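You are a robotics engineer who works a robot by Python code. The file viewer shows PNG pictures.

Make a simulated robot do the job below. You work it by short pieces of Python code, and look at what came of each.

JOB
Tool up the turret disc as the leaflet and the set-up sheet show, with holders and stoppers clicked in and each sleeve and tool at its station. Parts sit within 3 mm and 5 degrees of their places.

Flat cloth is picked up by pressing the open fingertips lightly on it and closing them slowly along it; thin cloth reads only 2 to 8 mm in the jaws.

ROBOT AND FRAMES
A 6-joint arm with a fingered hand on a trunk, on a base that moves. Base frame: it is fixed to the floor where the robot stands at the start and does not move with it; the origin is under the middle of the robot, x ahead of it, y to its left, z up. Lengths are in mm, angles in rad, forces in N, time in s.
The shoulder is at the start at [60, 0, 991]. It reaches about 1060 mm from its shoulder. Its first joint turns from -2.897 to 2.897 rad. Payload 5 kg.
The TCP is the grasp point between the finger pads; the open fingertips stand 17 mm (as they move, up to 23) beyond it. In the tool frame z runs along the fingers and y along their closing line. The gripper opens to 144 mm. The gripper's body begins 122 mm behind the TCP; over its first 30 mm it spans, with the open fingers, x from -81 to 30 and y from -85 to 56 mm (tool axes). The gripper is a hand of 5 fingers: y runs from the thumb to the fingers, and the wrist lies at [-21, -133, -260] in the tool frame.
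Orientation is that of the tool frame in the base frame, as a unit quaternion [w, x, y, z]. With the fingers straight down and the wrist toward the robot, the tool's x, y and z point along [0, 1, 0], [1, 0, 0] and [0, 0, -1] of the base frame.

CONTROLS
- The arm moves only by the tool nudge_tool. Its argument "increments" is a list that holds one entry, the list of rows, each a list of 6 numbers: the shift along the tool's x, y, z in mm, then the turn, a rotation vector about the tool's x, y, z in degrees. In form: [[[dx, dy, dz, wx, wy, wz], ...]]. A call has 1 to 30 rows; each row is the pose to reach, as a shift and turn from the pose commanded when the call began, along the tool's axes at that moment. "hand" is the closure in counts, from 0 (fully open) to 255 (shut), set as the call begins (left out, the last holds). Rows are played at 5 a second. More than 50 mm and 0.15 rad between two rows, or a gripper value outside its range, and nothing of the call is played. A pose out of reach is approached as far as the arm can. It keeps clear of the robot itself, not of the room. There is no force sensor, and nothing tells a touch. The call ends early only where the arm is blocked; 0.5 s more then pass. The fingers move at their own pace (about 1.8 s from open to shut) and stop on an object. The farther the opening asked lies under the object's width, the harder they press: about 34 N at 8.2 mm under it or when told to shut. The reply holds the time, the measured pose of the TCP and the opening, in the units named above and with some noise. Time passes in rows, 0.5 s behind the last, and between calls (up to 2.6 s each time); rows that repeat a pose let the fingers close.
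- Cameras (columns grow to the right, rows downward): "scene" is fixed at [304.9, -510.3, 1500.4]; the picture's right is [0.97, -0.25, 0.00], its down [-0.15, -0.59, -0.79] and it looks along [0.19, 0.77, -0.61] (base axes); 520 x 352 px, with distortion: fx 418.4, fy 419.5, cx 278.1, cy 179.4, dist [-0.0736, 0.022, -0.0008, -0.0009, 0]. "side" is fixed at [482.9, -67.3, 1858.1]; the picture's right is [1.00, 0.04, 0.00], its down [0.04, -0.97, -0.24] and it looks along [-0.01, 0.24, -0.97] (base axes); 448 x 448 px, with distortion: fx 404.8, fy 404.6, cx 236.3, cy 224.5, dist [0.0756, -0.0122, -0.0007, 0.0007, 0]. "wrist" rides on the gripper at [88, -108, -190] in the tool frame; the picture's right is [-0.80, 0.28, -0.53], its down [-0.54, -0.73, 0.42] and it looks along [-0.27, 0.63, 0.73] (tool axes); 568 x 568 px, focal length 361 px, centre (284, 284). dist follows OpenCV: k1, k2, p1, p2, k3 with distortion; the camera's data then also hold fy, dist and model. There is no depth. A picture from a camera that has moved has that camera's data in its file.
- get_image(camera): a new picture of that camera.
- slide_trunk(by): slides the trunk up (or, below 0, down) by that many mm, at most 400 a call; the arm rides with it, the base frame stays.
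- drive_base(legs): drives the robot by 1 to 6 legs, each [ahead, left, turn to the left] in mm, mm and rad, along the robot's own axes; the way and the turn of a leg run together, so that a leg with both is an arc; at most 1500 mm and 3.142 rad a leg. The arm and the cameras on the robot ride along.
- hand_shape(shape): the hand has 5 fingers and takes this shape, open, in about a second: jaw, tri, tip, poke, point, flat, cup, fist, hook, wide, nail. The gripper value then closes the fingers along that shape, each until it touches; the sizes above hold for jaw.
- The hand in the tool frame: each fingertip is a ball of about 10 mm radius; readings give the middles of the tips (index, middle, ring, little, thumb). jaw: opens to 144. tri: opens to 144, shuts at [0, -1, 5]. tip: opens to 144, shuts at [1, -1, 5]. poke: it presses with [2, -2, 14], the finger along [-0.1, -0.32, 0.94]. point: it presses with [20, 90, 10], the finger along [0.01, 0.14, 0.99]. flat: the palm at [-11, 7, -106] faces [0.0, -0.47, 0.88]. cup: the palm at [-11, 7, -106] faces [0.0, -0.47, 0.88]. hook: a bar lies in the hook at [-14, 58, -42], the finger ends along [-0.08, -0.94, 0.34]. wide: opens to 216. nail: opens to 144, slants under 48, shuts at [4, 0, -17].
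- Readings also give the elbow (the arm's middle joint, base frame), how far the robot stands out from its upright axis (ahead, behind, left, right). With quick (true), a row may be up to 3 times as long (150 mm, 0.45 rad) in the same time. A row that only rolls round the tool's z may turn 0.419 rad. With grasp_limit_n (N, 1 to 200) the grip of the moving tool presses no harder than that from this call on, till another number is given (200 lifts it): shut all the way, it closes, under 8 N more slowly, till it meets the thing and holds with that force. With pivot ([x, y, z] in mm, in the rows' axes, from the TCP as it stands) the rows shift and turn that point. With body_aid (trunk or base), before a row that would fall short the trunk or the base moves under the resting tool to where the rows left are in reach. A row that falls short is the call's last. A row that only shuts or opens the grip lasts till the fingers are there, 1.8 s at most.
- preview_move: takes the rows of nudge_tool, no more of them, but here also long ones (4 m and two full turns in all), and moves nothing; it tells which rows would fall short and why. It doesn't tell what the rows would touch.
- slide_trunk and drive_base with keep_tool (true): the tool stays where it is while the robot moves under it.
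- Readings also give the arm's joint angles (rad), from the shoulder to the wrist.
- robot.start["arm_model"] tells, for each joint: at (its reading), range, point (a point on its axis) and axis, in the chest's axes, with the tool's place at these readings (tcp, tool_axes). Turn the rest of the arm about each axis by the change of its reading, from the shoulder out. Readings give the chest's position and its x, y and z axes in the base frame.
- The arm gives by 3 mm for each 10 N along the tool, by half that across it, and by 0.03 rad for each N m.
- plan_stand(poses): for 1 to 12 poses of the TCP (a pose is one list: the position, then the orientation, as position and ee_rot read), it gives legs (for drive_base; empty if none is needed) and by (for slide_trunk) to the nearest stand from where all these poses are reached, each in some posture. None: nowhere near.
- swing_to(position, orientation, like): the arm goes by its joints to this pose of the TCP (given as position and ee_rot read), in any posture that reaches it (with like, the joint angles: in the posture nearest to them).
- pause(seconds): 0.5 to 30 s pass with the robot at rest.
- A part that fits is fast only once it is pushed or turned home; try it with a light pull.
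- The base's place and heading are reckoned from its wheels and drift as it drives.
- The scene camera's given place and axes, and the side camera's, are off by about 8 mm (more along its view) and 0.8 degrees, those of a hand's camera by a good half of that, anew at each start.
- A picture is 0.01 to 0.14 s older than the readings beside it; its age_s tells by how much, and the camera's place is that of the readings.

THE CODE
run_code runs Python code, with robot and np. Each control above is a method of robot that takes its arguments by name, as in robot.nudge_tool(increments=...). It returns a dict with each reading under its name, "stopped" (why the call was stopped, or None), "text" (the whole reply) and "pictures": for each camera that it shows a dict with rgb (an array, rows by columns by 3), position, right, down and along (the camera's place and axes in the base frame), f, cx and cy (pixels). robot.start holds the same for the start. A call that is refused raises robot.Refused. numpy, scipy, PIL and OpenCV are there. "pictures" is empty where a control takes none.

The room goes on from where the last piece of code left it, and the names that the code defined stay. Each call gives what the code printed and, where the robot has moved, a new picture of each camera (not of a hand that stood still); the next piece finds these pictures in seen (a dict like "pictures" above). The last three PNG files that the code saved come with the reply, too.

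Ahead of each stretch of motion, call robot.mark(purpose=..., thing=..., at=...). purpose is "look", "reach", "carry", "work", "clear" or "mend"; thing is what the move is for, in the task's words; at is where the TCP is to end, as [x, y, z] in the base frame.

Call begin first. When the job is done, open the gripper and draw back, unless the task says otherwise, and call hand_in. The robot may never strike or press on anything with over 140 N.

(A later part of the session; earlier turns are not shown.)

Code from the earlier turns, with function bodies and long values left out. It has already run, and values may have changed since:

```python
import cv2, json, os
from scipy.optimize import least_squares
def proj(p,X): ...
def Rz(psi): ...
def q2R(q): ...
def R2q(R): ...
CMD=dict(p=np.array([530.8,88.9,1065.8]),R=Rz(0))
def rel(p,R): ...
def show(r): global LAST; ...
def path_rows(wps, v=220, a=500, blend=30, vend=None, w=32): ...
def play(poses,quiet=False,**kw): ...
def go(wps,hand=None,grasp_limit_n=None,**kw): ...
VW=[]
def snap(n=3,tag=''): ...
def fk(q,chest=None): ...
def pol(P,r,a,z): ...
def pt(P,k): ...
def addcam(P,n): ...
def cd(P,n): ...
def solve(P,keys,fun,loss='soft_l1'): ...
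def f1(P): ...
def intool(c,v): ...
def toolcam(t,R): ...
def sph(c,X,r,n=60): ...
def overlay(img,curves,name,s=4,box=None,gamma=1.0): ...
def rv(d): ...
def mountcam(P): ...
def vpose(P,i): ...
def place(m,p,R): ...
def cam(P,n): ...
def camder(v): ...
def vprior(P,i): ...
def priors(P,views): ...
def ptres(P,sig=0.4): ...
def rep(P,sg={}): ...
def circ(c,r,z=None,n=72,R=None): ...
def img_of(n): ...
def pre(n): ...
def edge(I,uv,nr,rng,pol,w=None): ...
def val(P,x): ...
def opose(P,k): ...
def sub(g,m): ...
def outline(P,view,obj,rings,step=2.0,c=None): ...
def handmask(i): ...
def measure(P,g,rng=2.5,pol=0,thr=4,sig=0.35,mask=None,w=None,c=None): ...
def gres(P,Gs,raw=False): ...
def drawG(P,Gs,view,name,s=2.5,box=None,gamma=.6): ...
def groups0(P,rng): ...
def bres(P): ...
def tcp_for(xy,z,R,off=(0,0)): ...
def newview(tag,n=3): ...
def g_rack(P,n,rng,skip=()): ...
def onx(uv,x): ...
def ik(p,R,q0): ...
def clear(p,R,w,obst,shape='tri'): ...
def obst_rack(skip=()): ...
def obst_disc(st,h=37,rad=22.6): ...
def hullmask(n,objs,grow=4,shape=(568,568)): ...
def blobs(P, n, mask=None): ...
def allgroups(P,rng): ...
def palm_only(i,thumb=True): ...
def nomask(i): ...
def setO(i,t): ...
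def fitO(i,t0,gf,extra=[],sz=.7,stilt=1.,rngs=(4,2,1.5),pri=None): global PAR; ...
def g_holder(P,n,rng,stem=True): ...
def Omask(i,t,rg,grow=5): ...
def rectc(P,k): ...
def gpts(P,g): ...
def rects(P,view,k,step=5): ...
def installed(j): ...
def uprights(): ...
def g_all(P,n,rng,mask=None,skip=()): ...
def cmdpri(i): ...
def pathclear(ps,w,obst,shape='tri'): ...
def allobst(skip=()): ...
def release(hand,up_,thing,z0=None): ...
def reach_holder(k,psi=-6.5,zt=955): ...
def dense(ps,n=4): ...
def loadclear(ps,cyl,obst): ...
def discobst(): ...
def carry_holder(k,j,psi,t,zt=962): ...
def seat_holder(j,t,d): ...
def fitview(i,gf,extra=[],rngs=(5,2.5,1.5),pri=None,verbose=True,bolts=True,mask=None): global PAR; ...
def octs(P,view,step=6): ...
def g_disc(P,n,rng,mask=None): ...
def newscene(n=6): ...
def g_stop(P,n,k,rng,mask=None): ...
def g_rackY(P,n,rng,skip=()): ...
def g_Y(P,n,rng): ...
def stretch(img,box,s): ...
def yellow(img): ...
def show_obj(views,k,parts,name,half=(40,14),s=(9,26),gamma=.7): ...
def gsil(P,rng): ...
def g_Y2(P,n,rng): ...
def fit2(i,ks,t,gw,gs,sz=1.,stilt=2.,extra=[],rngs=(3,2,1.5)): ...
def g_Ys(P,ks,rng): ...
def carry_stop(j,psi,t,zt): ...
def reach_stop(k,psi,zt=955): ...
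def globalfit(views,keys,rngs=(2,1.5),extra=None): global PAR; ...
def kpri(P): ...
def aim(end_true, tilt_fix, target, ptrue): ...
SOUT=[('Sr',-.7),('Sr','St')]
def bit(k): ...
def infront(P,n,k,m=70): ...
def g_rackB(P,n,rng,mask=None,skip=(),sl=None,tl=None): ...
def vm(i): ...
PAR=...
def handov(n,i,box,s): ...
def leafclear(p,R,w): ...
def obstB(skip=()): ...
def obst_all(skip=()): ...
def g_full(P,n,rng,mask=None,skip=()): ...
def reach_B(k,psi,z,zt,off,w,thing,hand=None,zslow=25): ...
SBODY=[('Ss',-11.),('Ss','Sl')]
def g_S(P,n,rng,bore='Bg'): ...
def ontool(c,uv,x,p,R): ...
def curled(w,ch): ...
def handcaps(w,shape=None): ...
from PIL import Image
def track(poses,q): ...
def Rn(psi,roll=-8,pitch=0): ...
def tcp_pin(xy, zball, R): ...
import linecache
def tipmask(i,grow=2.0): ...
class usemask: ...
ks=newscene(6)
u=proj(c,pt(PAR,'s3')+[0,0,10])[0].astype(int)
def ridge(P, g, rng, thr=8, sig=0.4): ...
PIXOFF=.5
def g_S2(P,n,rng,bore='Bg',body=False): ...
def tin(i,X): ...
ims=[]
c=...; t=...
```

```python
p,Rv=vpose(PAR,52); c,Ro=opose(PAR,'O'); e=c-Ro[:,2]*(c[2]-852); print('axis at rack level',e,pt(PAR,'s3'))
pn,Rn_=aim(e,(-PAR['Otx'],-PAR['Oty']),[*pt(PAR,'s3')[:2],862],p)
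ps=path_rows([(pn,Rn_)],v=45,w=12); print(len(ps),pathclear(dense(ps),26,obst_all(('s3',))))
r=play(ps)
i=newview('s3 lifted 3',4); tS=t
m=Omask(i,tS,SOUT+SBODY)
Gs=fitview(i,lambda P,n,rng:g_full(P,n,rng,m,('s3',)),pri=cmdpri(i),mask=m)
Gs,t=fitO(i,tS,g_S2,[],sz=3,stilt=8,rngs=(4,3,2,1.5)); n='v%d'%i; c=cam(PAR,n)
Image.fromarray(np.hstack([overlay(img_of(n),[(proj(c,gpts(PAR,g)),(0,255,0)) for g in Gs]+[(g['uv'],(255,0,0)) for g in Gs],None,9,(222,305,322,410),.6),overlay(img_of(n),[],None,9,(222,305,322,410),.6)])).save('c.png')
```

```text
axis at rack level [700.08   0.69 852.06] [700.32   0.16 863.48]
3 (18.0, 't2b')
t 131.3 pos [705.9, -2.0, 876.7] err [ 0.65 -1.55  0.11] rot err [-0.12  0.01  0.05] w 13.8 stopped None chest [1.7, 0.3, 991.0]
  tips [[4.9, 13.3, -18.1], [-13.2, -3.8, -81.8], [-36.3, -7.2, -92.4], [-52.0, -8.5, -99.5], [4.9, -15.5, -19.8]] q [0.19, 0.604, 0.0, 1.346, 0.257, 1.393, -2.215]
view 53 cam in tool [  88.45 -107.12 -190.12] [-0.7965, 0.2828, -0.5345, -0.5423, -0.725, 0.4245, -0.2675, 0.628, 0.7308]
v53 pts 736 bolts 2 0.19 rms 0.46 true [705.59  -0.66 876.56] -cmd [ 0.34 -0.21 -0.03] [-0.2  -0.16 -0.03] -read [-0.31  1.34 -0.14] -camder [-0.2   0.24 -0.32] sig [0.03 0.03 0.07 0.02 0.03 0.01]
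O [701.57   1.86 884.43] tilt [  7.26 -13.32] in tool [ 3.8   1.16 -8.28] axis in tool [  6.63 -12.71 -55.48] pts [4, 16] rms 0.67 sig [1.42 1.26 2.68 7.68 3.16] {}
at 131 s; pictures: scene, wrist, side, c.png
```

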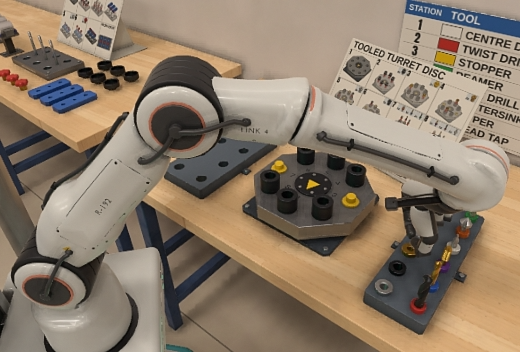

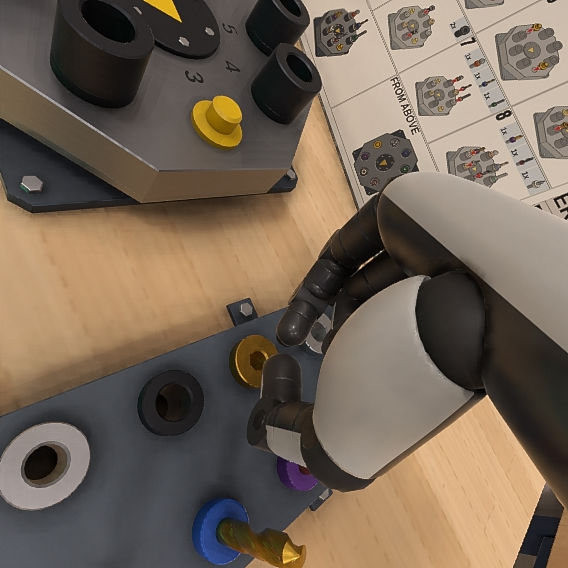

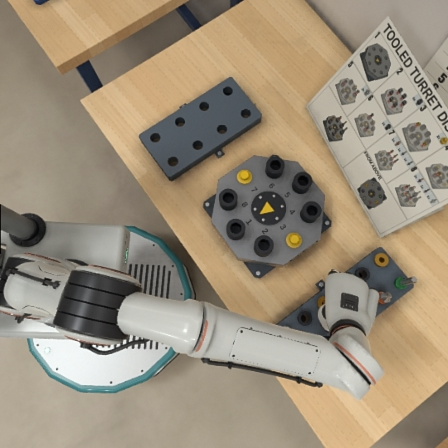

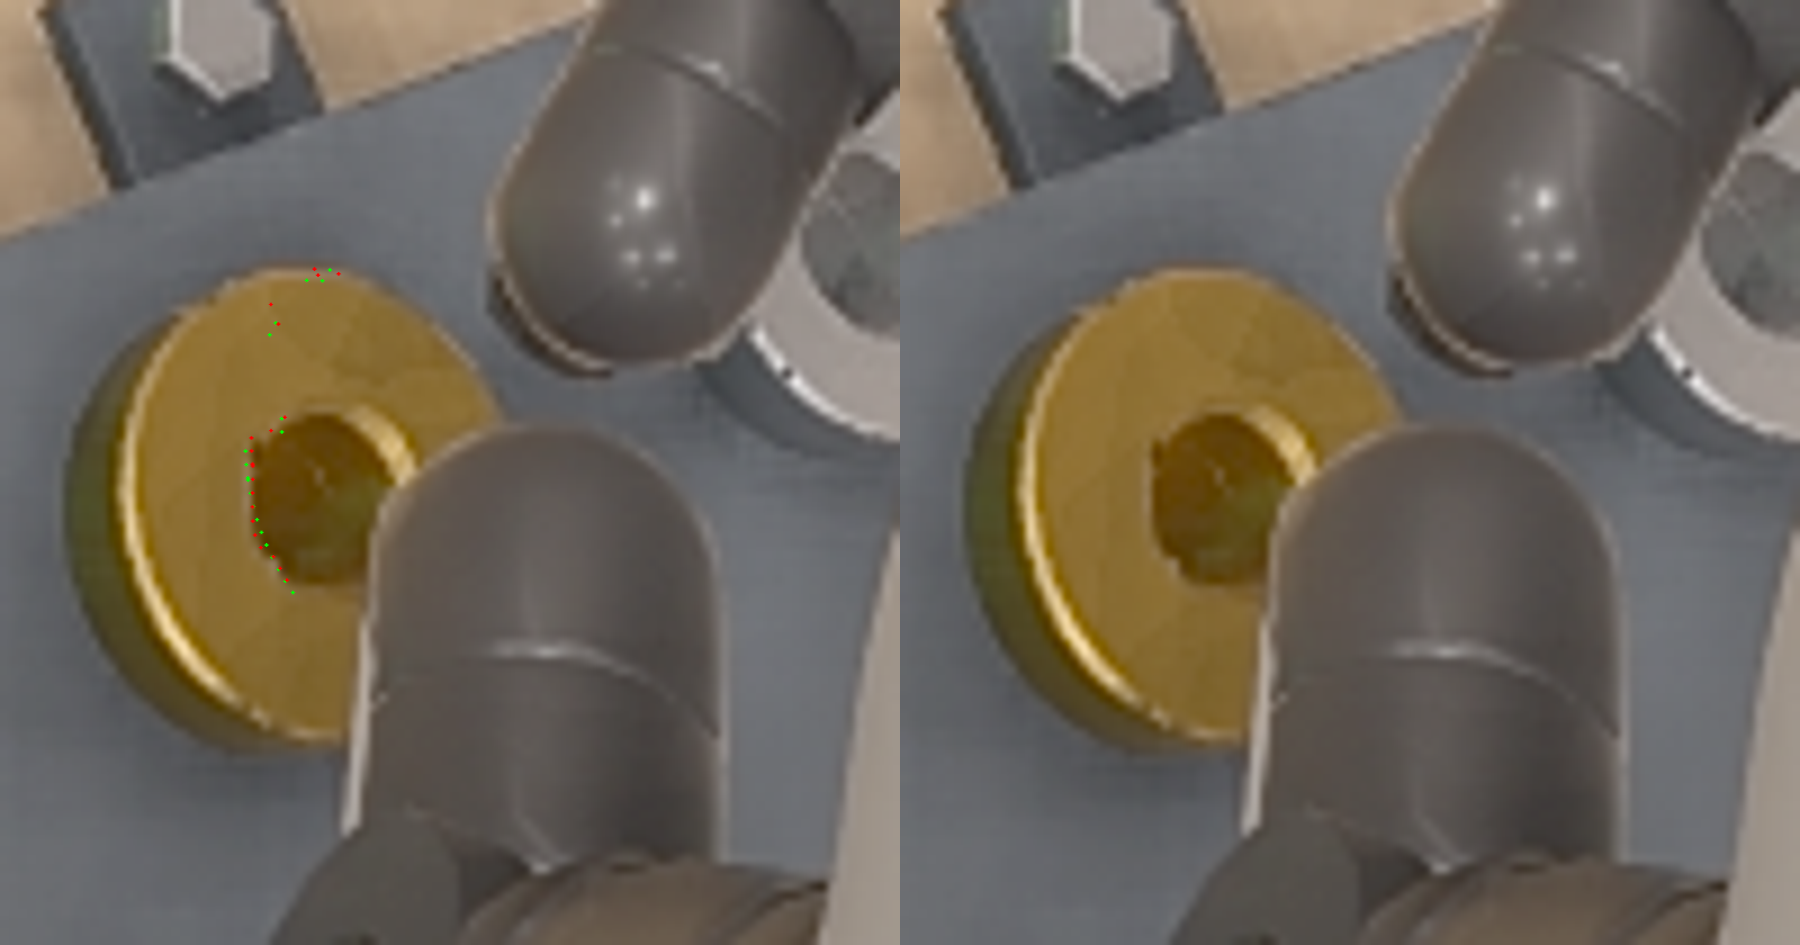

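```python
for j,v in enumerate(VW): print(j,v['tag'],v['w'],v['tips'][0],v['tips'][1],v['tips'][2],v['tips'][4])
print(cd(PAR,'mount'))
```

```text
0 start 142.3 [11.9 80.9  5.4] [-12.7  81.7   5.7] [-36.2 -10.  -76. ] [  0.1 -83.3   2.1]
1 over disc 64.3 [12.3 41.6  5.2] [-12.7  41.7   5.6] [-35.3 -10.3 -77.9] [ -0.2 -42.9   3.9]
2 between 64.3 [12.3 41.6  5.2] [-12.7  41.7   5.6] [-35.3 -10.3 -77.9] [ -0.2 -42.9   3.9]
3 hover H4 56.2 [11.8 38.5  6.3] [-13.   38.3   5. ] [-36.2 -10.4 -78.8] [  0.4 -39.    4.3]
4 grasp H4 41.6 [12.9 27.2  6. ] [-11.2  31.9   6. ] [-36.2 -10.4 -78.8] [  0.9 -36.6   4.7]
5 around H4 58.0 [11.7 37.6  5.5] [-12.1  39.1   6.7] [-36.2 -10.4 -78.8] [  1.  -40.    4.1]
6 grasp H4 38.7 [13.  27.1  4.7] [-12.1  29.3   5. ] [-34.7  -8.9 -87.1] [ -0.4 -29.8   3. ]
7 hover st1 38.3 [11.3 27.8  5.7] [-12.6  29.4   5.3] [-36.2  -6.1 -93.5] [ -0.4 -29.8   3. ]
8 press st1 38.8 [11.3 27.8  5.7] [-12.7  29.4   3.9] [-36.2  -6.1 -93.5] [  0.2 -30.1   2.7]
9 press st1 b 39.4 [12.1 27.1  4.9] [-12.6  28.    4.4] [-36.2  -6.1 -93.5] [  0.2 -30.1   2.7]
10 pull st1 38.1 [12.5 27.8  4.8] [-12.1  28.5   5. ] [-36.2  -6.1 -93.5] [  0.7 -30.2   3.8]
11 pull st1 b 37.8 [12.5 27.8  4.8] [-12.1  28.5   5. ] [-36.2  -6.1 -93.5] [  0.7 -30.2   3.8]
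12 around H5 58.2 [11.4 37.6  4.6] [-12.3  38.1   5.2] [-35.3  -9.9 -77.9] [ -0.2 -39.6   3.7]
13 hover st2 37.6 [12.1 28.1  5.4] [-12.   28.7   5.5] [-34.5  -6.  -93.1] [ -0.4 -30.3   4.6]
14 pull st2 36.8 [12.1 28.1  5.4] [-13.3  27.4   5. ] [-34.5  -6.  -93.1] [  1.5 -29.6   3.8]
15 around H6 57.8 [12.8 38.7  5.7] [-13.4  39.    5.9] [-34.7  -9.8 -78.9] [  0.1 -39.1   4.5]
16 hover st4 37.2 [11.8 28.7  5.7] [-12.5  29.3   5.1] [-36.2  -5.7 -93.1] [  0.3 -29.2   3.9]
17 pull st4 37.5 [11.7 27.7  5.7] [-12.9  29.2   4.7] [-36.2  -5.7 -93.1] [  1.2 -29.8   4.2]
18 around H3 57.3 [12.2 39.4  6.6] [-11.9  37.9   5. ] [-35.8 -10.1 -78.3] [  0.1 -40.    4.4]
19 hover st5 37.8 [11.5 28.5  4.8] [-12.5  28.9   5.2] [-35.3  -6.6 -93.3] [ -0.8 -28.8   4.4]
20 pull st5 38.1 [11.5 28.1  5.4] [-13.   27.9   5.6] [-35.3  -6.6 -93.3] [  0.1 -29.    3.9]
21 around H2 58.1 [12.8 38.4  4.6] [-12.7  39.2   4.7] [-35.1 -10.3 -77.6] [  0.5 -39.6   3.6]
22 hover st6 38.2 [11.2 30.   4.2] [-12.9  30.3   5. ] [-34.7  -6.2 -92.7] [  0.1 -27.8   3.9]
23 pull st6 37.6 [12.7 28.6  5.1] [-12.2  28.3   5.1] [-34.7  -6.2 -92.7] [ -0.3 -28.9   3.6]
24 around H1 58.8 [12.7 39.3  5.2] [-11.4  38.7   6.6] [-34.9 -10.7 -78.2] [ -0.8 -40.1   3.9]
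25 hover st8 36.6 [12.5 28.6  4.9] [-12.2  28.7   5.2] [-35.2  -6.  -93.5] [ -0.1 -30.7   4.3]
26 pull st8 36.6 [12.9 26.9  4.7] [-13.6  27.    4.6] [-35.2  -6.  -93.5] [  0.2 -32.2   4.1]
27 around Y2 32.3 [11.6 26.5  4.9] [-13.4  26.2   6. ] [-35.8 -10.3 -78.6] [  0.7 -26.5   4.3]
28 grasp Y2 17.7 [12.1 17.4  5.3] [-11.8  18.5   5.5] [-35.8 -10.3 -78.6] [  0.2 -21.    4. ]
29 lift Y2 13.3 [12.3 14.2  5.2] [-12.7  15.6   5.4] [-34.9  -9.9 -86.1] [  0.  -17.2   4. ]
30 lift Y2 b 13.3 [12.3 14.2  5.2] [-12.7  15.6   5.4] [-34.9  -9.9 -86.1] [  0.  -17.2   4. ]
31 lift Y2 c 12.9 [12.6 12.9  4.4] [-13.   14.8   6. ] [-36.6  -6.  -93.4] [  0.  -17.2   4. ]
32 hover st7 11.1 [11.4 13.8  4.3] [-13.   14.8   6. ] [-34.8  -5.  -93. ] [  0.  -17.2   4. ]
33 in st7 11.7 [11.4 13.8  4.3] [-13.3  15.7   6.1] [-35.   -6.  -93.4] [ -1.  -15.9   3.4]
34 pull st7 11.4 [12.8 14.1  5.2] [-12.1  16.2   5.4] [-35.   -6.  -93.4] [  0.7 -16.    2.7]
35 around Y1 30.7 [11.9 24.3  5.5] [-11.9  26.4   5.7] [-34.5 -11.  -79.1] [ -0.7 -26.6   4. ]
36 grasp Y1 14.8 [12.2 16.   4.8] [-12.3  17.3   5. ] [-35.4  -9.4 -90.2] [  0.9 -15.    2.7]
37 hover st3 14.3 [11.7 15.   5.4] [-12.3  17.3   5. ] [-36.5  -6.5 -93.1] [ -0.7 -15.4   2.7]
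38 in st3 14.3 [11.7 15.   5.4] [-12.3  17.3   5. ] [-36.5  -6.5 -93.1] [ -0.7 -15.4   2.7]
39 pull st3 14.3 [11.7 15.   5.4] [-14.4  16.6   5.4] [-36.5  -6.5 -93.1] [ -0.7 -15.4   2.7]
40 press st3 14.7 [11.7 15.   5.4] [-13.6  17.3   3.8] [-36.5  -6.5 -93.1] [ -0.7 -15.4   2.7]
41 pull st3 b 14.0 [11.7 15.   5.4] [-12.9  17.4   4.5] [-36.5  -6.5 -93.1] [ -0.7 -15.4   2.7]
42 around s3 39.5 [12.1 29.1  6.3] [-11.9  29.1   5.4] [-36.1  -9.2 -77.7] [ -0.4 -31.    4.3]
43 down s3 39.9 [12.1 29.1  6.3] [-11.9  29.1   5.4] [-36.1  -9.2 -77.7] [ -0.4 -31.    4.3]
44 grasp s3 29.8 [13.6 23.1  5.8] [-11.7  23.1   5.1] [-35.5  -9.8 -79.8] [  0.  -25.5   4.2]
45 lift s3 14.7 [12.2 17.4  6.4] [-13.6  16.8   4.9] [-34.8 -10.8 -78.9] [ -0.3 -19.1   4.4]
46 nail 80.6 [-0.3 52.   6.3] [-13.1  -5.3 -67.6] [-35.   -9.4 -78.8] [  0.3 -44.7   0.4]
47 nail 42.0 [  0.9  31.8 -16.5] [-13.1  -5.3 -67.6] [-35.   -9.4 -78.8] [  3.2 -33.5 -18.1]
48 over s3 nail 42.0 [  0.9  31.8 -16.5] [-13.1  -5.3 -67.6] [-35.   -9.4 -78.8] [  3.2 -33.5 -18.1]
49 at s3 nail 42.7 [  0.9  31.8 -16.5] [-13.1  -5.3 -67.6] [-35.   -9.4 -78.8] [  3.2 -33.5 -18.1]
50 s3 pinched 31.2 [  2.6  23.9 -16.4] [-12.6  -5.6 -69.2] [-35.9 -10.2 -81. ] [  3.1 -26.9 -18.4]
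51 s3 lifted 24.2 [  3.3  22.2 -14.7] [-12.5  -4.1 -82.8] [-34.7  -8.3 -91.2] [  2.9 -24.8 -17. ]
52 s3 lifted 2 24.2 [  3.3  22.2 -14.7] [-12.5  -4.1 -82.8] [-34.7  -8.3 -91.2] [  2.9 -24.8 -17. ]
53 s3 lifted 3 13.8 [  4.9  13.3 -18.1] [-13.2  -3.8 -81.8] [-36.3  -7.2 -92.4] [  4.9 -15.5 -19.8]
[ 3.58  2.38  4.28  0.09 -0.02  0.38]
at 131 s; pictures: none, as the robot has not moved
```

```python
ims=[overlay(img_of('v%d'%j),[],None,4,(225,215,360,505),.55) for j in (49,50,52,53)]
Image.fromarray(np.hstack(ims)).save('c.png')
```

```text
at 131 s; pictures: none, as the robot has not moved
```

```python
ims=[overlay(img_of('v%d'%j),[],None,3,(225,215,360,505),.55) for j in (49,50,52,53)]
Image.fromarray(np.hstack(ims)).save('post.png')
ims=[overlay(img_of('v%d'%j),[],None,4,(215,270,345,450),.55) for j in (42,43,44,45)]
Image.fromarray(np.hstack(ims)).save('post2.png')
```

```text
at 131 s; pictures: post.png
```

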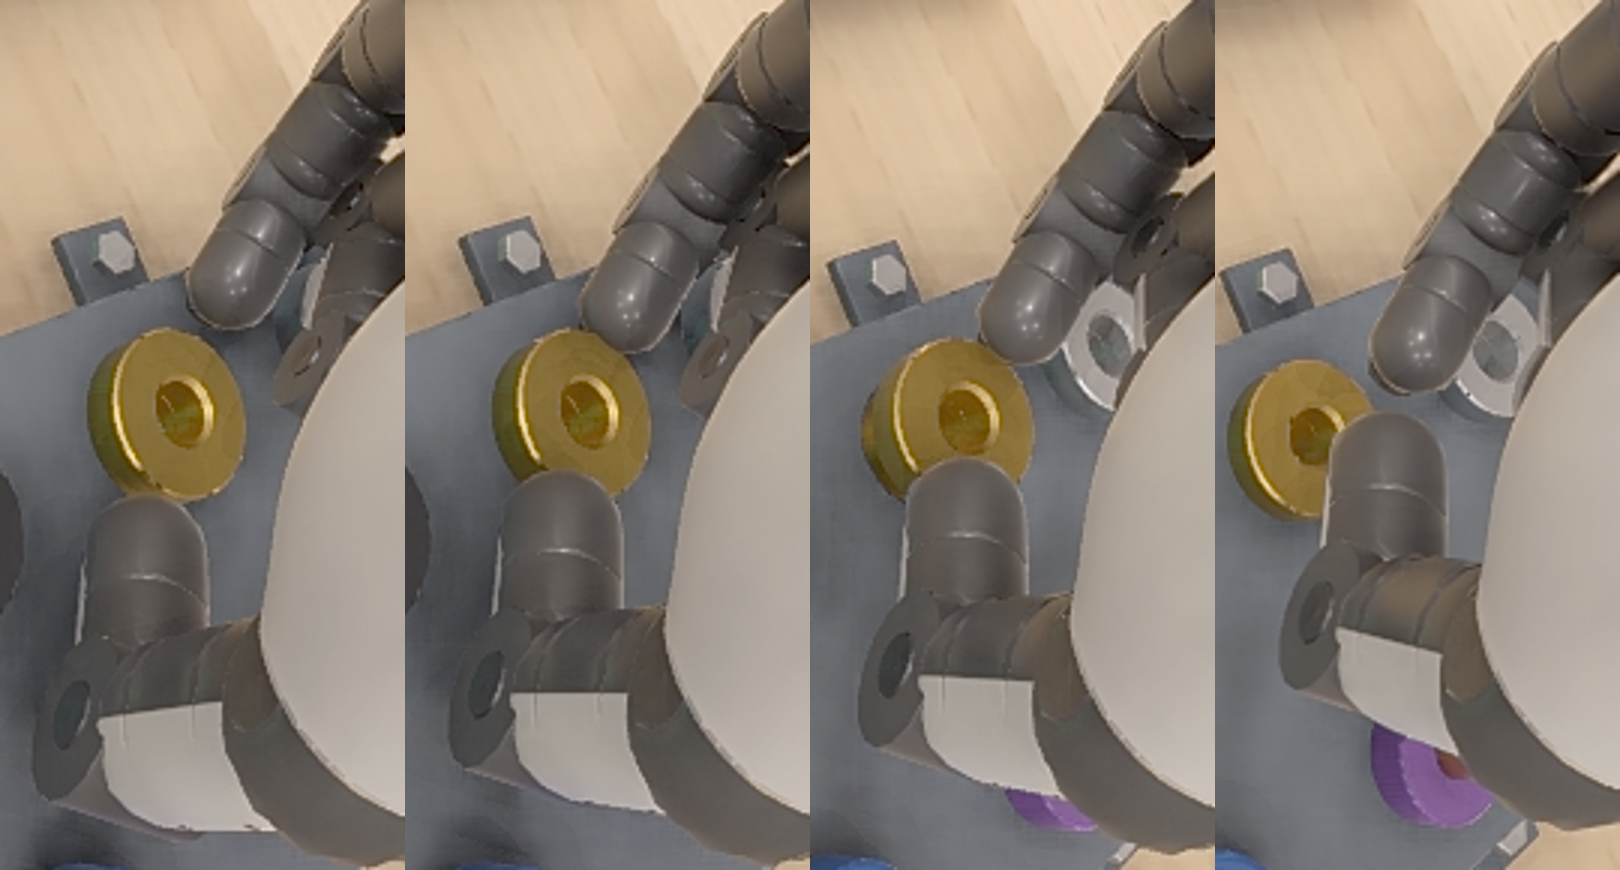

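```python
mc=mountcam(PAR)
def fitball(j,k,r0,dirs,half):
    v=VW[j]; X=v['tips'][k].copy(); I=pre('v%d'%j); c0=proj(mc,X)[0]; d=np.linalg.norm(X-mc['position'])
    sh=np.zeros(2); r=r0
    for rng in (4,2.5,1.5):
        uv=proj(mc,sph(mc,X,r,120))+sh; cc=uv.mean(0); nr=uv-cc; nr/=np.linalg.norm(nr,axis=1)[:,None]
        m=nr@np.array(dirs)/np.linalg.norm(dirs)>np.cos(np.radians(half)); uv=uv[m]; nr=nr[m]
        dd,st=edge(I,uv,nr,rng,1); ok=st>5
        if ok.sum()<12: return None
        s=least_squares(lambda x:(nr[ok]@x[:2]+x[2]-dd[ok]),np.zeros(3),loss='soft_l1',f_scale=.3)
        sh+=s.x[:2]; r+=s.x[2]*((X-mc['position'])@mc['along'])/mc['f']
    return sh,r,ok.sum(),np.sqrt(np.mean(s.fun**2))
for j in (0,1,3,5,12,15,18,21,24,27,35,42,46,47,48,49,53):
    out=[]
    for k,r0,dr,h in ((0,9.5,(-.6,.8),80),(4,11.3,(0,-1),80)):
        f=fitball(j,k,r0,dr,h); out.append('None' if f is None else '%s r %.2f n %d rms %.2f'%f)
    print(j,VW[j]['w'],out)
ims=[overlay(img_of('v%d'%j),[(proj(mc,sph(mc,VW[j]['tips'][k],r,40)),(0,255,0)) for k,r in ((0,9.5),(1,9.5),(4,11.3))],None,4,(215,270,345,450),.55) for j in (42,43,44,45)]
Image.fromarray(np.hstack(ims)).save('post3.png')
import time; time.sleep(1)
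```

```text
0 142.3 ['[ 0.63 -0.76] r 9.02 n 51 rms 0.28', '[ 0.97 -2.58] r 11.31 n 26 rms 0.30']
1 64.3 ['[ 0.65 -0.8 ] r 9.53 n 50 rms 0.09', '[-0.52  1.35] r 11.76 n 35 rms 0.14']
3 56.2 ['[-5.09  4.5 ] r 6.63 n 26 rms 0.67', '[1.63 1.76] r 11.86 n 25 rms 0.54']
5 58.0 ['[-2.31 -0.84] r 8.02 n 39 rms 0.30', '[ 1.98 -0.02] r 11.33 n 37 rms 0.34']
12 58.2 ['[-0.96 -1.33] r 9.45 n 42 rms 0.30', '[-0.3   1.03] r 11.56 n 36 rms 0.45']
15 57.8 ['[ 0.31 -0.04] r 9.38 n 43 rms 0.38', '[0.17 1.17] r 11.28 n 41 rms 0.24']
18 57.3 ['[-0.02 -0.48] r 9.44 n 43 rms 0.48', '[ 0.79 -1.04] r 11.01 n 35 rms 0.33']
21 58.1 ['[-0.66  0.62] r 8.99 n 40 rms 0.35', '[0.89 1.3 ] r 11.15 n 36 rms 0.23']
24 58.8 ['[-0.47  0.7 ] r 8.97 n 42 rms 0.19', '[-0.84 -1.54] r 10.69 n 43 rms 0.21']
27 32.3 ['[-1.79 -0.53] r 9.31 n 43 rms 0.22', '[1.84 1.34] r 11.71 n 31 rms 0.49']
35 30.7 ['[-5.64  4.99] r 6.60 n 32 rms 0.45', '[1.22 0.48] r 11.70 n 28 rms 0.36']
42 39.5 ['[ 0.22 -0.77] r 9.18 n 46 rms 0.17', '[ 0.71 -0.97] r 10.89 n 35 rms 0.29']
46 80.6 ['[-0.27  0.98] r 9.36 n 48 rms 0.07', '[-0.17  0.45] r 10.96 n 43 rms 0.21']
47 42.0 ['[-1.64 -1.56] r 9.47 n 48 rms 0.16', '[ 0.19 -0.93] r 11.04 n 38 rms 0.22']
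48 42.0 ['[-2.1  -1.17] r 9.16 n 44 rms 0.22', '[ 0.8  -1.59] r 10.45 n 46 rms 0.13']
49 42.7 ['[-1.64 -1.39] r 9.19 n 49 rms 0.18', '[ 0.57 -1.5 ] r 10.53 n 45 rms 0.28']
53 13.8 ['[-0.18 -0.07] r 9.22 n 50 rms 0.18', '[1.5  1.05] r 10.42 n 48 rms 0.21']
at 131 s; pictures: none, as the robot has not moved
```

View /tmp/now_wrist.png

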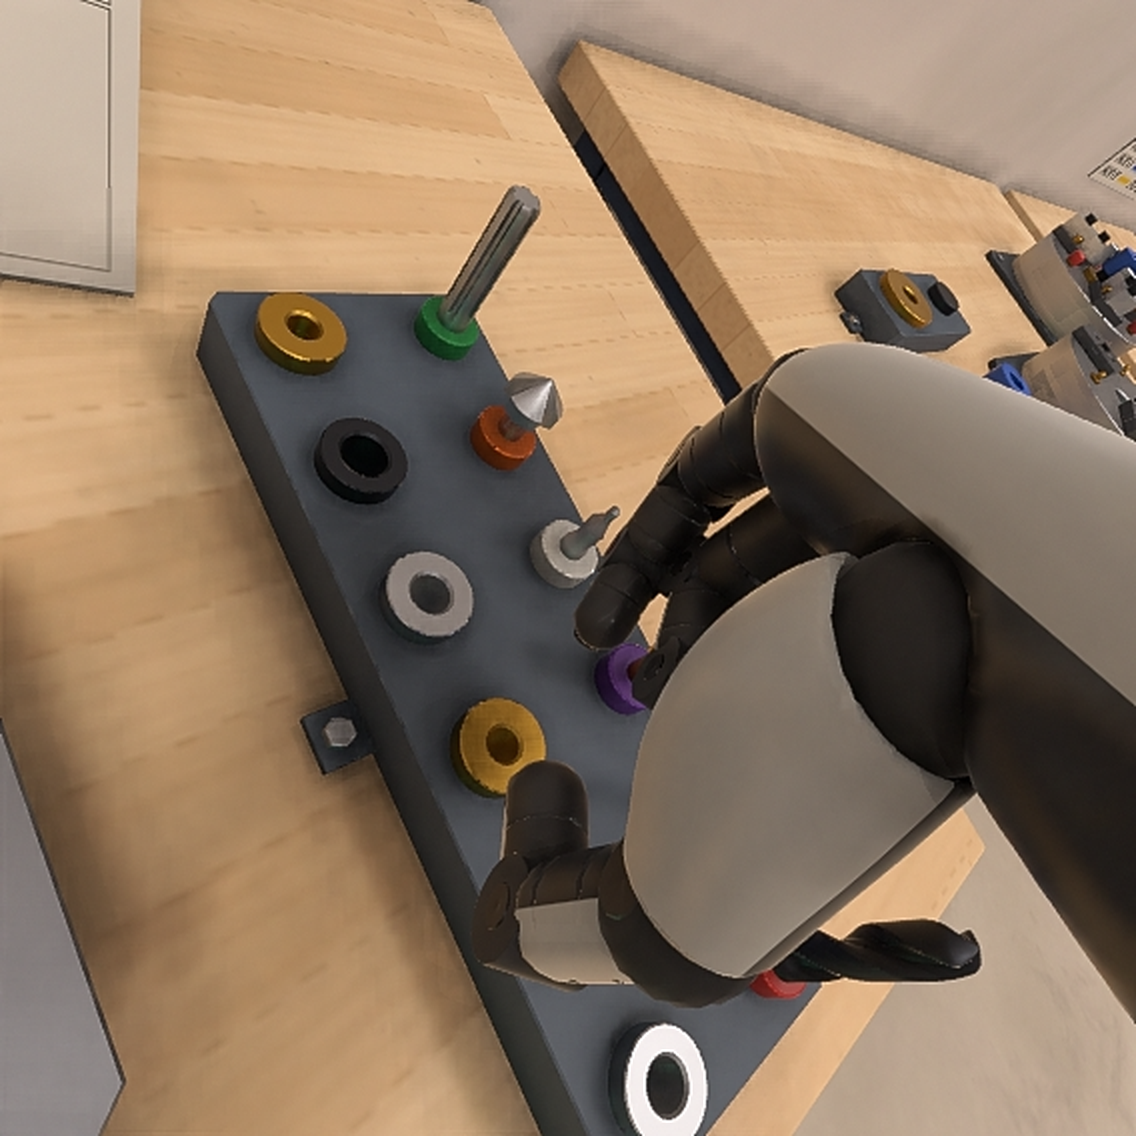

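```python
import os,glob
print(os.getcwd(),sorted((round(os.path.getmtime(f)%10000),f) for f in glob.glob('*.png'))[-6:])
Image.open('post3.png').save('a.png')
```

```text
/workdir/runs/start0 [(7359, 'a.png'), (7452, 'b.png'), (7627, 'c.png'), (7643, 'post.png'), (7644, 'post2.png'), (7656, 'post3.png')]
at 131 s; pictures: none, as the robot has not moved
```

View /workdir/runs/start0/post3.png

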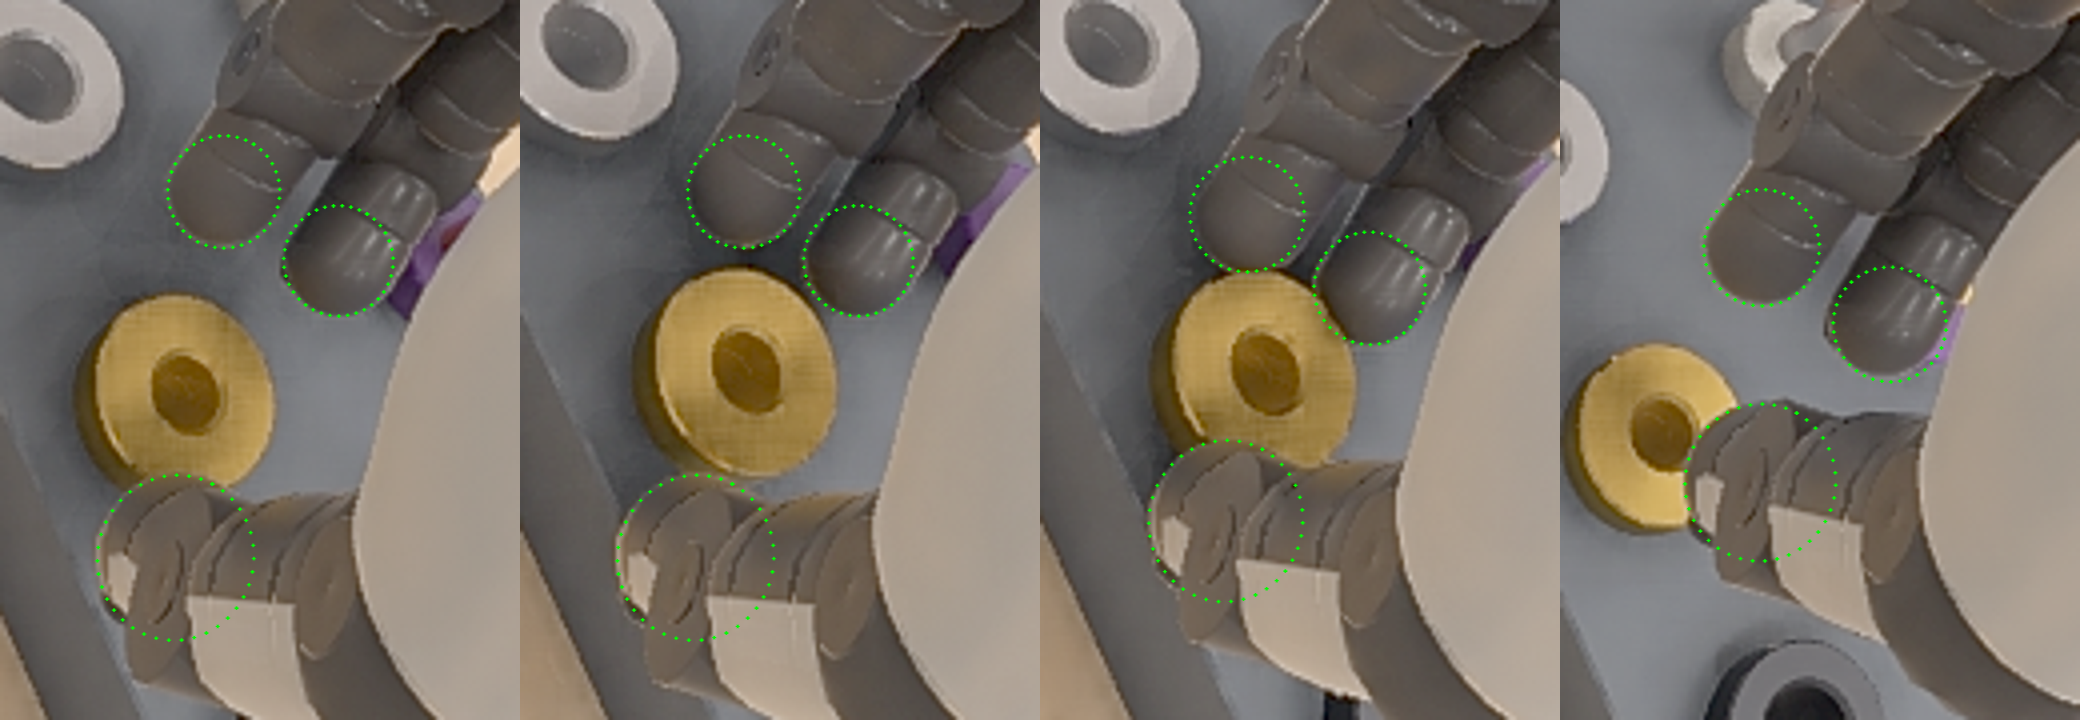

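```python
for j in list(range(6,27))+list(range(28,54)):
    v=VW[j]
    try: p,R=vpose(PAR,j)
    except Exception: continue
    print(j,v['tag'],'cmd z %.1f true %.1f read %.1f'%(v['cmd']['p'][2],p[2],v['tcp'][2]),'F~%.0f'%((p[2]-v['cmd']['p'][2]+.4)/.3),v['w'])
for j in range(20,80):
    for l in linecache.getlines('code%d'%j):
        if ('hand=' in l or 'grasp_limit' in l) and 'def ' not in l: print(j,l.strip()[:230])
```

```text
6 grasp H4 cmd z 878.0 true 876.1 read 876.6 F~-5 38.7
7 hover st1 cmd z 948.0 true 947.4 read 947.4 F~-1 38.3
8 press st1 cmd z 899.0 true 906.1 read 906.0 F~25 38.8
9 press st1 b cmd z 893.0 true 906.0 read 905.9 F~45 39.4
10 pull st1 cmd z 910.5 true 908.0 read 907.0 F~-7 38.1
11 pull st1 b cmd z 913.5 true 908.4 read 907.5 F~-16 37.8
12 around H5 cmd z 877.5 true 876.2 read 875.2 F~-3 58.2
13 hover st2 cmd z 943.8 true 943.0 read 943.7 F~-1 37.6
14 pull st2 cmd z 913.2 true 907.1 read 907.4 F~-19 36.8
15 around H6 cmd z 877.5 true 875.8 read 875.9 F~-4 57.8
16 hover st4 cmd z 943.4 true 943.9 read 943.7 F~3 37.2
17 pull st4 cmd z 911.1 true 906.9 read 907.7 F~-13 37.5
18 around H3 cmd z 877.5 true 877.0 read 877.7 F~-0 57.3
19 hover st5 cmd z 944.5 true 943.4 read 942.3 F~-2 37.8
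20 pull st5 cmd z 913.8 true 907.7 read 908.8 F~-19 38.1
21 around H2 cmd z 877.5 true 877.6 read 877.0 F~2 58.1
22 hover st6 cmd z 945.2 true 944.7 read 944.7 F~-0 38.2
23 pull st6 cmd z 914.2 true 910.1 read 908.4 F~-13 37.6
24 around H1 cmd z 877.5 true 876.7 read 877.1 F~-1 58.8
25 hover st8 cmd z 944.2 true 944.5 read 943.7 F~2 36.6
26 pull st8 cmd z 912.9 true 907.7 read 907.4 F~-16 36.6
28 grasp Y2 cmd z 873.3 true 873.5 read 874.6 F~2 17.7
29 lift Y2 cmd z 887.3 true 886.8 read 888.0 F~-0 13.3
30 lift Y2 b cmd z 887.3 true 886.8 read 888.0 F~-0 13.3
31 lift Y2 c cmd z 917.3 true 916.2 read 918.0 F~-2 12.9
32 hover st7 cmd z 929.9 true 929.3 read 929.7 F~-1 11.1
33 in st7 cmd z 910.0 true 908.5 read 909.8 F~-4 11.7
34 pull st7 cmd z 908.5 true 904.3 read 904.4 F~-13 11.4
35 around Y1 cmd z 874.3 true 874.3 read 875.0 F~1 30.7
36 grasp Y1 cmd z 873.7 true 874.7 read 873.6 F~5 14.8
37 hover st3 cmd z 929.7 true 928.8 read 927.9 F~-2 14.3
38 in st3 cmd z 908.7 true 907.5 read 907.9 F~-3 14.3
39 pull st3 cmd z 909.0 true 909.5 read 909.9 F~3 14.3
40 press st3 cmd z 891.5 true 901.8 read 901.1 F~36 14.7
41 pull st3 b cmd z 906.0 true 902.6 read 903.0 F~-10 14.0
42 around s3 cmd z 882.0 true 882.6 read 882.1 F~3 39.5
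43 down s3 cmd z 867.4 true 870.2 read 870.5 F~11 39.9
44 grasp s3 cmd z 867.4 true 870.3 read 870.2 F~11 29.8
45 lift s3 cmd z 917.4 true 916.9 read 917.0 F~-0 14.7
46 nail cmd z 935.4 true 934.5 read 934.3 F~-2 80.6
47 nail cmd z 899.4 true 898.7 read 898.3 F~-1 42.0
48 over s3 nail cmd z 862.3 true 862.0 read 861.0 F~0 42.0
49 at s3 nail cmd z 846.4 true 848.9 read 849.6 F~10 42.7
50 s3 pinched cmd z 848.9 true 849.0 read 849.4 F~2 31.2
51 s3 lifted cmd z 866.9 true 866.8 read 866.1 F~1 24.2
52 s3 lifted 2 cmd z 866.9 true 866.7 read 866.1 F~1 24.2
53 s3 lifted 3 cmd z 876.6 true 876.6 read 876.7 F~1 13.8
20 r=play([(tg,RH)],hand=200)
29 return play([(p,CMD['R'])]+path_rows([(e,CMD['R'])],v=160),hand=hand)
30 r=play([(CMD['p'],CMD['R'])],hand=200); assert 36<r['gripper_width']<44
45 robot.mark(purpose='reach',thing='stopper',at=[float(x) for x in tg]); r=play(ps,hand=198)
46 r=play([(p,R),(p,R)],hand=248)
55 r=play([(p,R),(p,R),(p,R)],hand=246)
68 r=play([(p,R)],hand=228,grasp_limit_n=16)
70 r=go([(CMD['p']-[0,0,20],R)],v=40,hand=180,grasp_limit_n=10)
at 131 s; pictures: none, as the robot has not moved
```

```python
R=Rz(76); tg=tcp_for(pt(PAR,'s3'),847.6,R,(2.9,-.4))-[.3,-.35,0]
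a=CMD['p']; ps=path_rows([(np.r_[tg[:2],a[2]-6],R,30),(tg,R,50)],blend=3,w=12)
print(len(ps),[round(p[2],1) for p,_ in ps],pathclear(dense(ps),42,obst_all(('s3',))))
robot.mark(purpose='mend',thing='gold sleeve',at=[float(x) for x in tg])
r=play(ps,hand=180,grasp_limit_n=200)
i=newview('at s3 nail 2',3); Gs=fitview(i,g_full,pri=cmdpri(i)); p,Rv=vpose(PAR,i); print('s3 in tool',Rv.T@(pt(PAR,'s3')-p))
Gs,t=fitO(i,tin(i,pt(PAR,'s3')),g_S2,[],sz=.3,stilt=1,rngs=(3,2,1.5))
```

```text
20 [np.float64(876.3), np.float64(876.0), np.float64(875.6), np.float64(875.3), np.float64(874.9), np.float64(874.6), np.float64(874.2), np.float64(873.9), np.float64(873.5), np.float64(873.2), np.float64(872.9), np.float64(872.5), np.float64(872.2), np.float64(871.8), np.float64(871.5), np.float64(871.1), np.float64(870.8), np.float64(864.2), np.float64(854.7), np.float64(847.6)] (8.3, 's2')
t 135.8 pos [705.0, -0.3, 847.8] err [ 2.07 -0.5   0.2 ] rot err [ 0.13  0.1  -0.14] w 39.6 stopped None chest [1.6, 0.3, 991.0]
  tips [[2.6, 30.9, -15.5], [-12.6, -4.7, -66.3], [-35.8, -9.3, -79.1], [-51.5, -11.9, -87.4], [3.0, -32.8, -17.6]] q [0.211, 0.684, 0.0, 1.304, 0.279, 1.447, -2.222]
view 54 cam in tool [  87.55 -106.17 -191.49] [-0.7948, 0.2874, -0.5344, -0.5448, -0.7259, 0.4198, -0.2673, 0.6249, 0.7336]
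v54 pts 682 bolts 2 0.15 rms 0.56 true [703.82   0.22 848.1 ] -cmd [0.89 0.02 0.5 ] [-0.05 -0.16 -0.11] -read [-1.18  0.52  0.3 ] -camder [-2.1  -0.5  -0.93] sig [0.03 0.03 0.07 0.02 0.04 0.01]
s3 in tool [  3.33  -0.91 -15.39]
O [700.19   0.58 863.51] tilt [0.02 0.2 ] in tool [  3.56  -0.54 -15.43] axis in tool [ -0.37   0.03 -57.3 ] pts [41, 46, 21, 30] rms 0.36 sig [0.17 0.17 0.29 0.56 0.48] {}
at 136 s; pictures: scene, wrist, side
```

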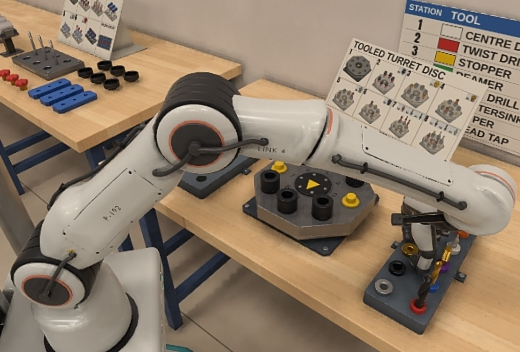

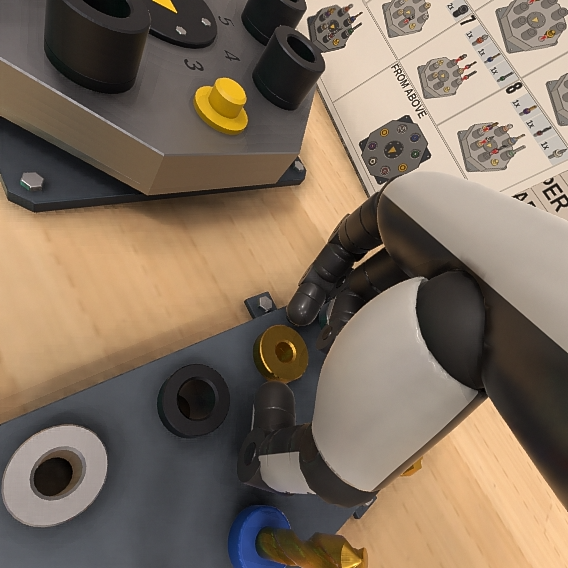

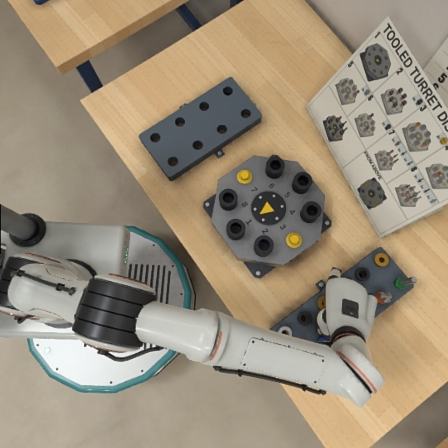

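```python
p0=CMD['p'].copy(); R=CMD['R']
r=play([(p0,R)]*5,hand=212)
i=newview('s3 pinched 2',3); Gs=fitview(i,g_full,pri=cmdpri(i)); p,Rv=vpose(PAR,i)
Gs,t=fitO(i,tin(i,pt(PAR,'s3')),g_S2,[],sz=.3,stilt=1,rngs=(3,2,1.5))
ims=[overlay(img_of('v%d'%j),[],None,6,(235,270,345,420),.55) for j in (50,i)]
Image.fromarray(np.hstack(ims)).save('c.png')
```

```text
t 137.8 pos [703.6, -0.0, 848.0] err [ 0.67 -0.2   0.4 ] rot err [-0.   -0.   -0.01] w 27.8 stopped None chest [1.7, 0.3, 991.0]
  tips [[2.9, 23.7, -15.9], [-11.6, -2.5, -82.6], [-36.2, -6.8, -93.2], [-52.2, -8.7, -99.7], [3.5, -24.9, -17.8]] q [0.211, 0.684, 0.0, 1.306, 0.279, 1.445, -2.222]
view 55 cam in tool [  86.18 -106.53 -191.  ] [-0.7959, 0.2862, -0.5335, -0.5431, -0.727, 0.4202, -0.2676, 0.6242, 0.734]
v55 pts 697 bolts 2 0.16 rms 0.58 true [703.58  -0.18 847.62] -cmd [ 0.64 -0.38  0.02] [-0.18 -0.22 -0.07] -read [-0.02 -0.18 -0.38] -camder [-2.12 -0.33 -1.  ] sig [0.02 0.03 0.07 0.02 0.04 0.01]
O [699.81   0.39 863.52] tilt [0.27 0.14] in tool [  3.72  -0.4  -15.92] axis in tool [ -0.46  -0.35 -57.3 ] pts [23, 33, 21, 25] rms 0.31 sig [0.18 0.19 0.29 0.76 0.51] {}
at 138 s; pictures: scene, wrist, side, c.png
```

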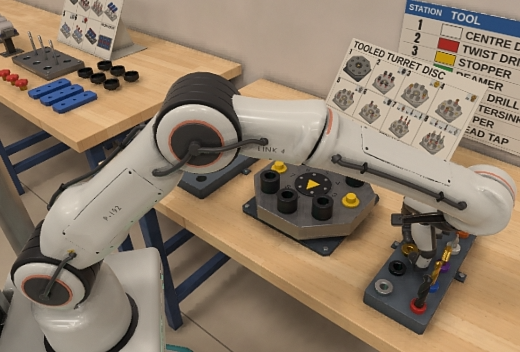

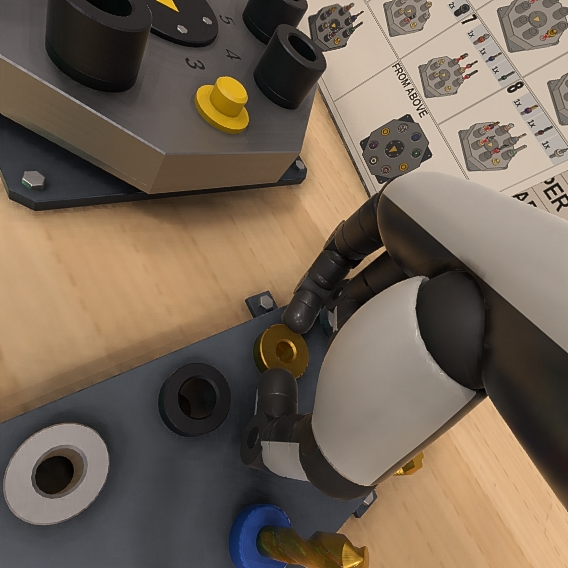

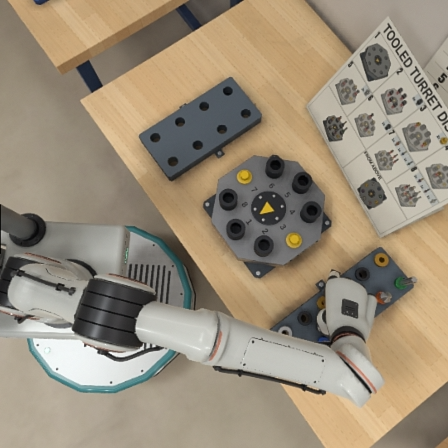

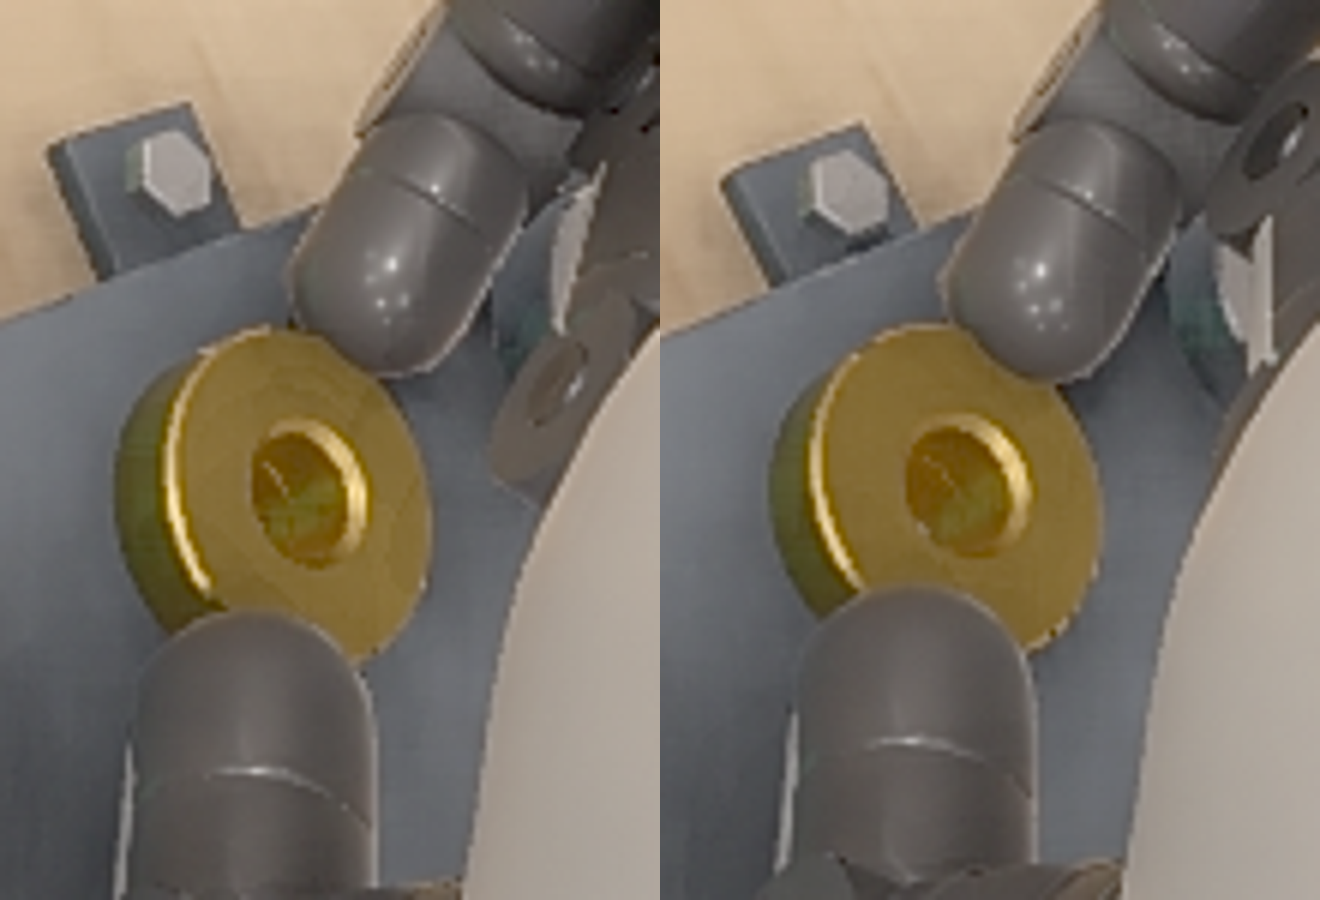

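```python
tS=t.copy()
robot.mark(purpose='carry',thing='gold sleeve',at=[float(x) for x in tcp_for(pt(PAR,'K1'),916,R,(3.5,-.4))])
p1=p0+[.4,0,0]
r=play([(p1+[0,0,d],R) for d in (3,8,12)])
def inhand(tag,tS,k='s3',skip=(),name='c.png',sz=3,stilt=8):
    i=newview(tag,4); m=Omask(i,tS,SOUT+SBODY)
    fitview(i,lambda P,n,rng:g_full(P,n,rng,m,(k,)+tuple(skip)),pri=cmdpri(i),mask=m)
    Gs,t=fitO(i,tS,g_S2,[],sz=sz,stilt=stilt,rngs=(4,3,2,1.5)); n='v%d'%i; c=cam(PAR,n)
    Image.fromarray(np.hstack([overlay(img_of(n),[(proj(c,gpts(PAR,g)),(0,255,0)) for g in Gs]+[(g['uv'],(255,0,0)) for g in Gs],None,8,(222,300,322,410),.6),overlay(img_of(n),[],None,8,(222,300,322,410),.6)])).save(name)
    return i,t
i,t=inhand('s3 lifted b',tS)
```

```text
t 139.1 pos [704.3, -0.6, 859.5] err [ 0.97 -0.8  -0.1 ] rot err [-0.   -0.   -0.01] w 26.1 stopped None chest [1.8, 0.3, 990.9]
  tips [[4.3, 22.3, -15.7], [-11.6, -2.5, -82.6], [-35.0, -7.1, -93.4], [-52.2, -8.7, -99.7], [3.9, -25.6, -18.6]] q [0.211, 0.674, 0.0, 1.295, 0.267, 1.464, -2.217]
view 56 cam in tool [  87.19 -106.58 -188.7 ] [-0.7974, 0.2839, -0.5325, -0.5415, -0.7262, 0.4237, -0.2664, 0.6262, 0.7327]
v56 pts 657 bolts 2 0.15 rms 0.50 true [704.02   0.1  858.63] -cmd [ 0.69 -0.1  -0.97] [-0.14 -0.13 -0.08] -read [-0.28  0.7  -0.87] -camder [-1.15 -0.23  0.69] sig [0.02 0.03 0.08 0.02 0.03 0.01]
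O [699.87   2.93 869.87] tilt [ 17.58 -20.36] in tool [  4.69   1.72 -11.26] axis in tool [ 14.77 -21.3  -51.1 ] pts [31, 26] rms 0.54 sig [1.82 1.76 3.9  2.52 1.58] {}
at 139 s; pictures: scene, wrist, side, c.png
```

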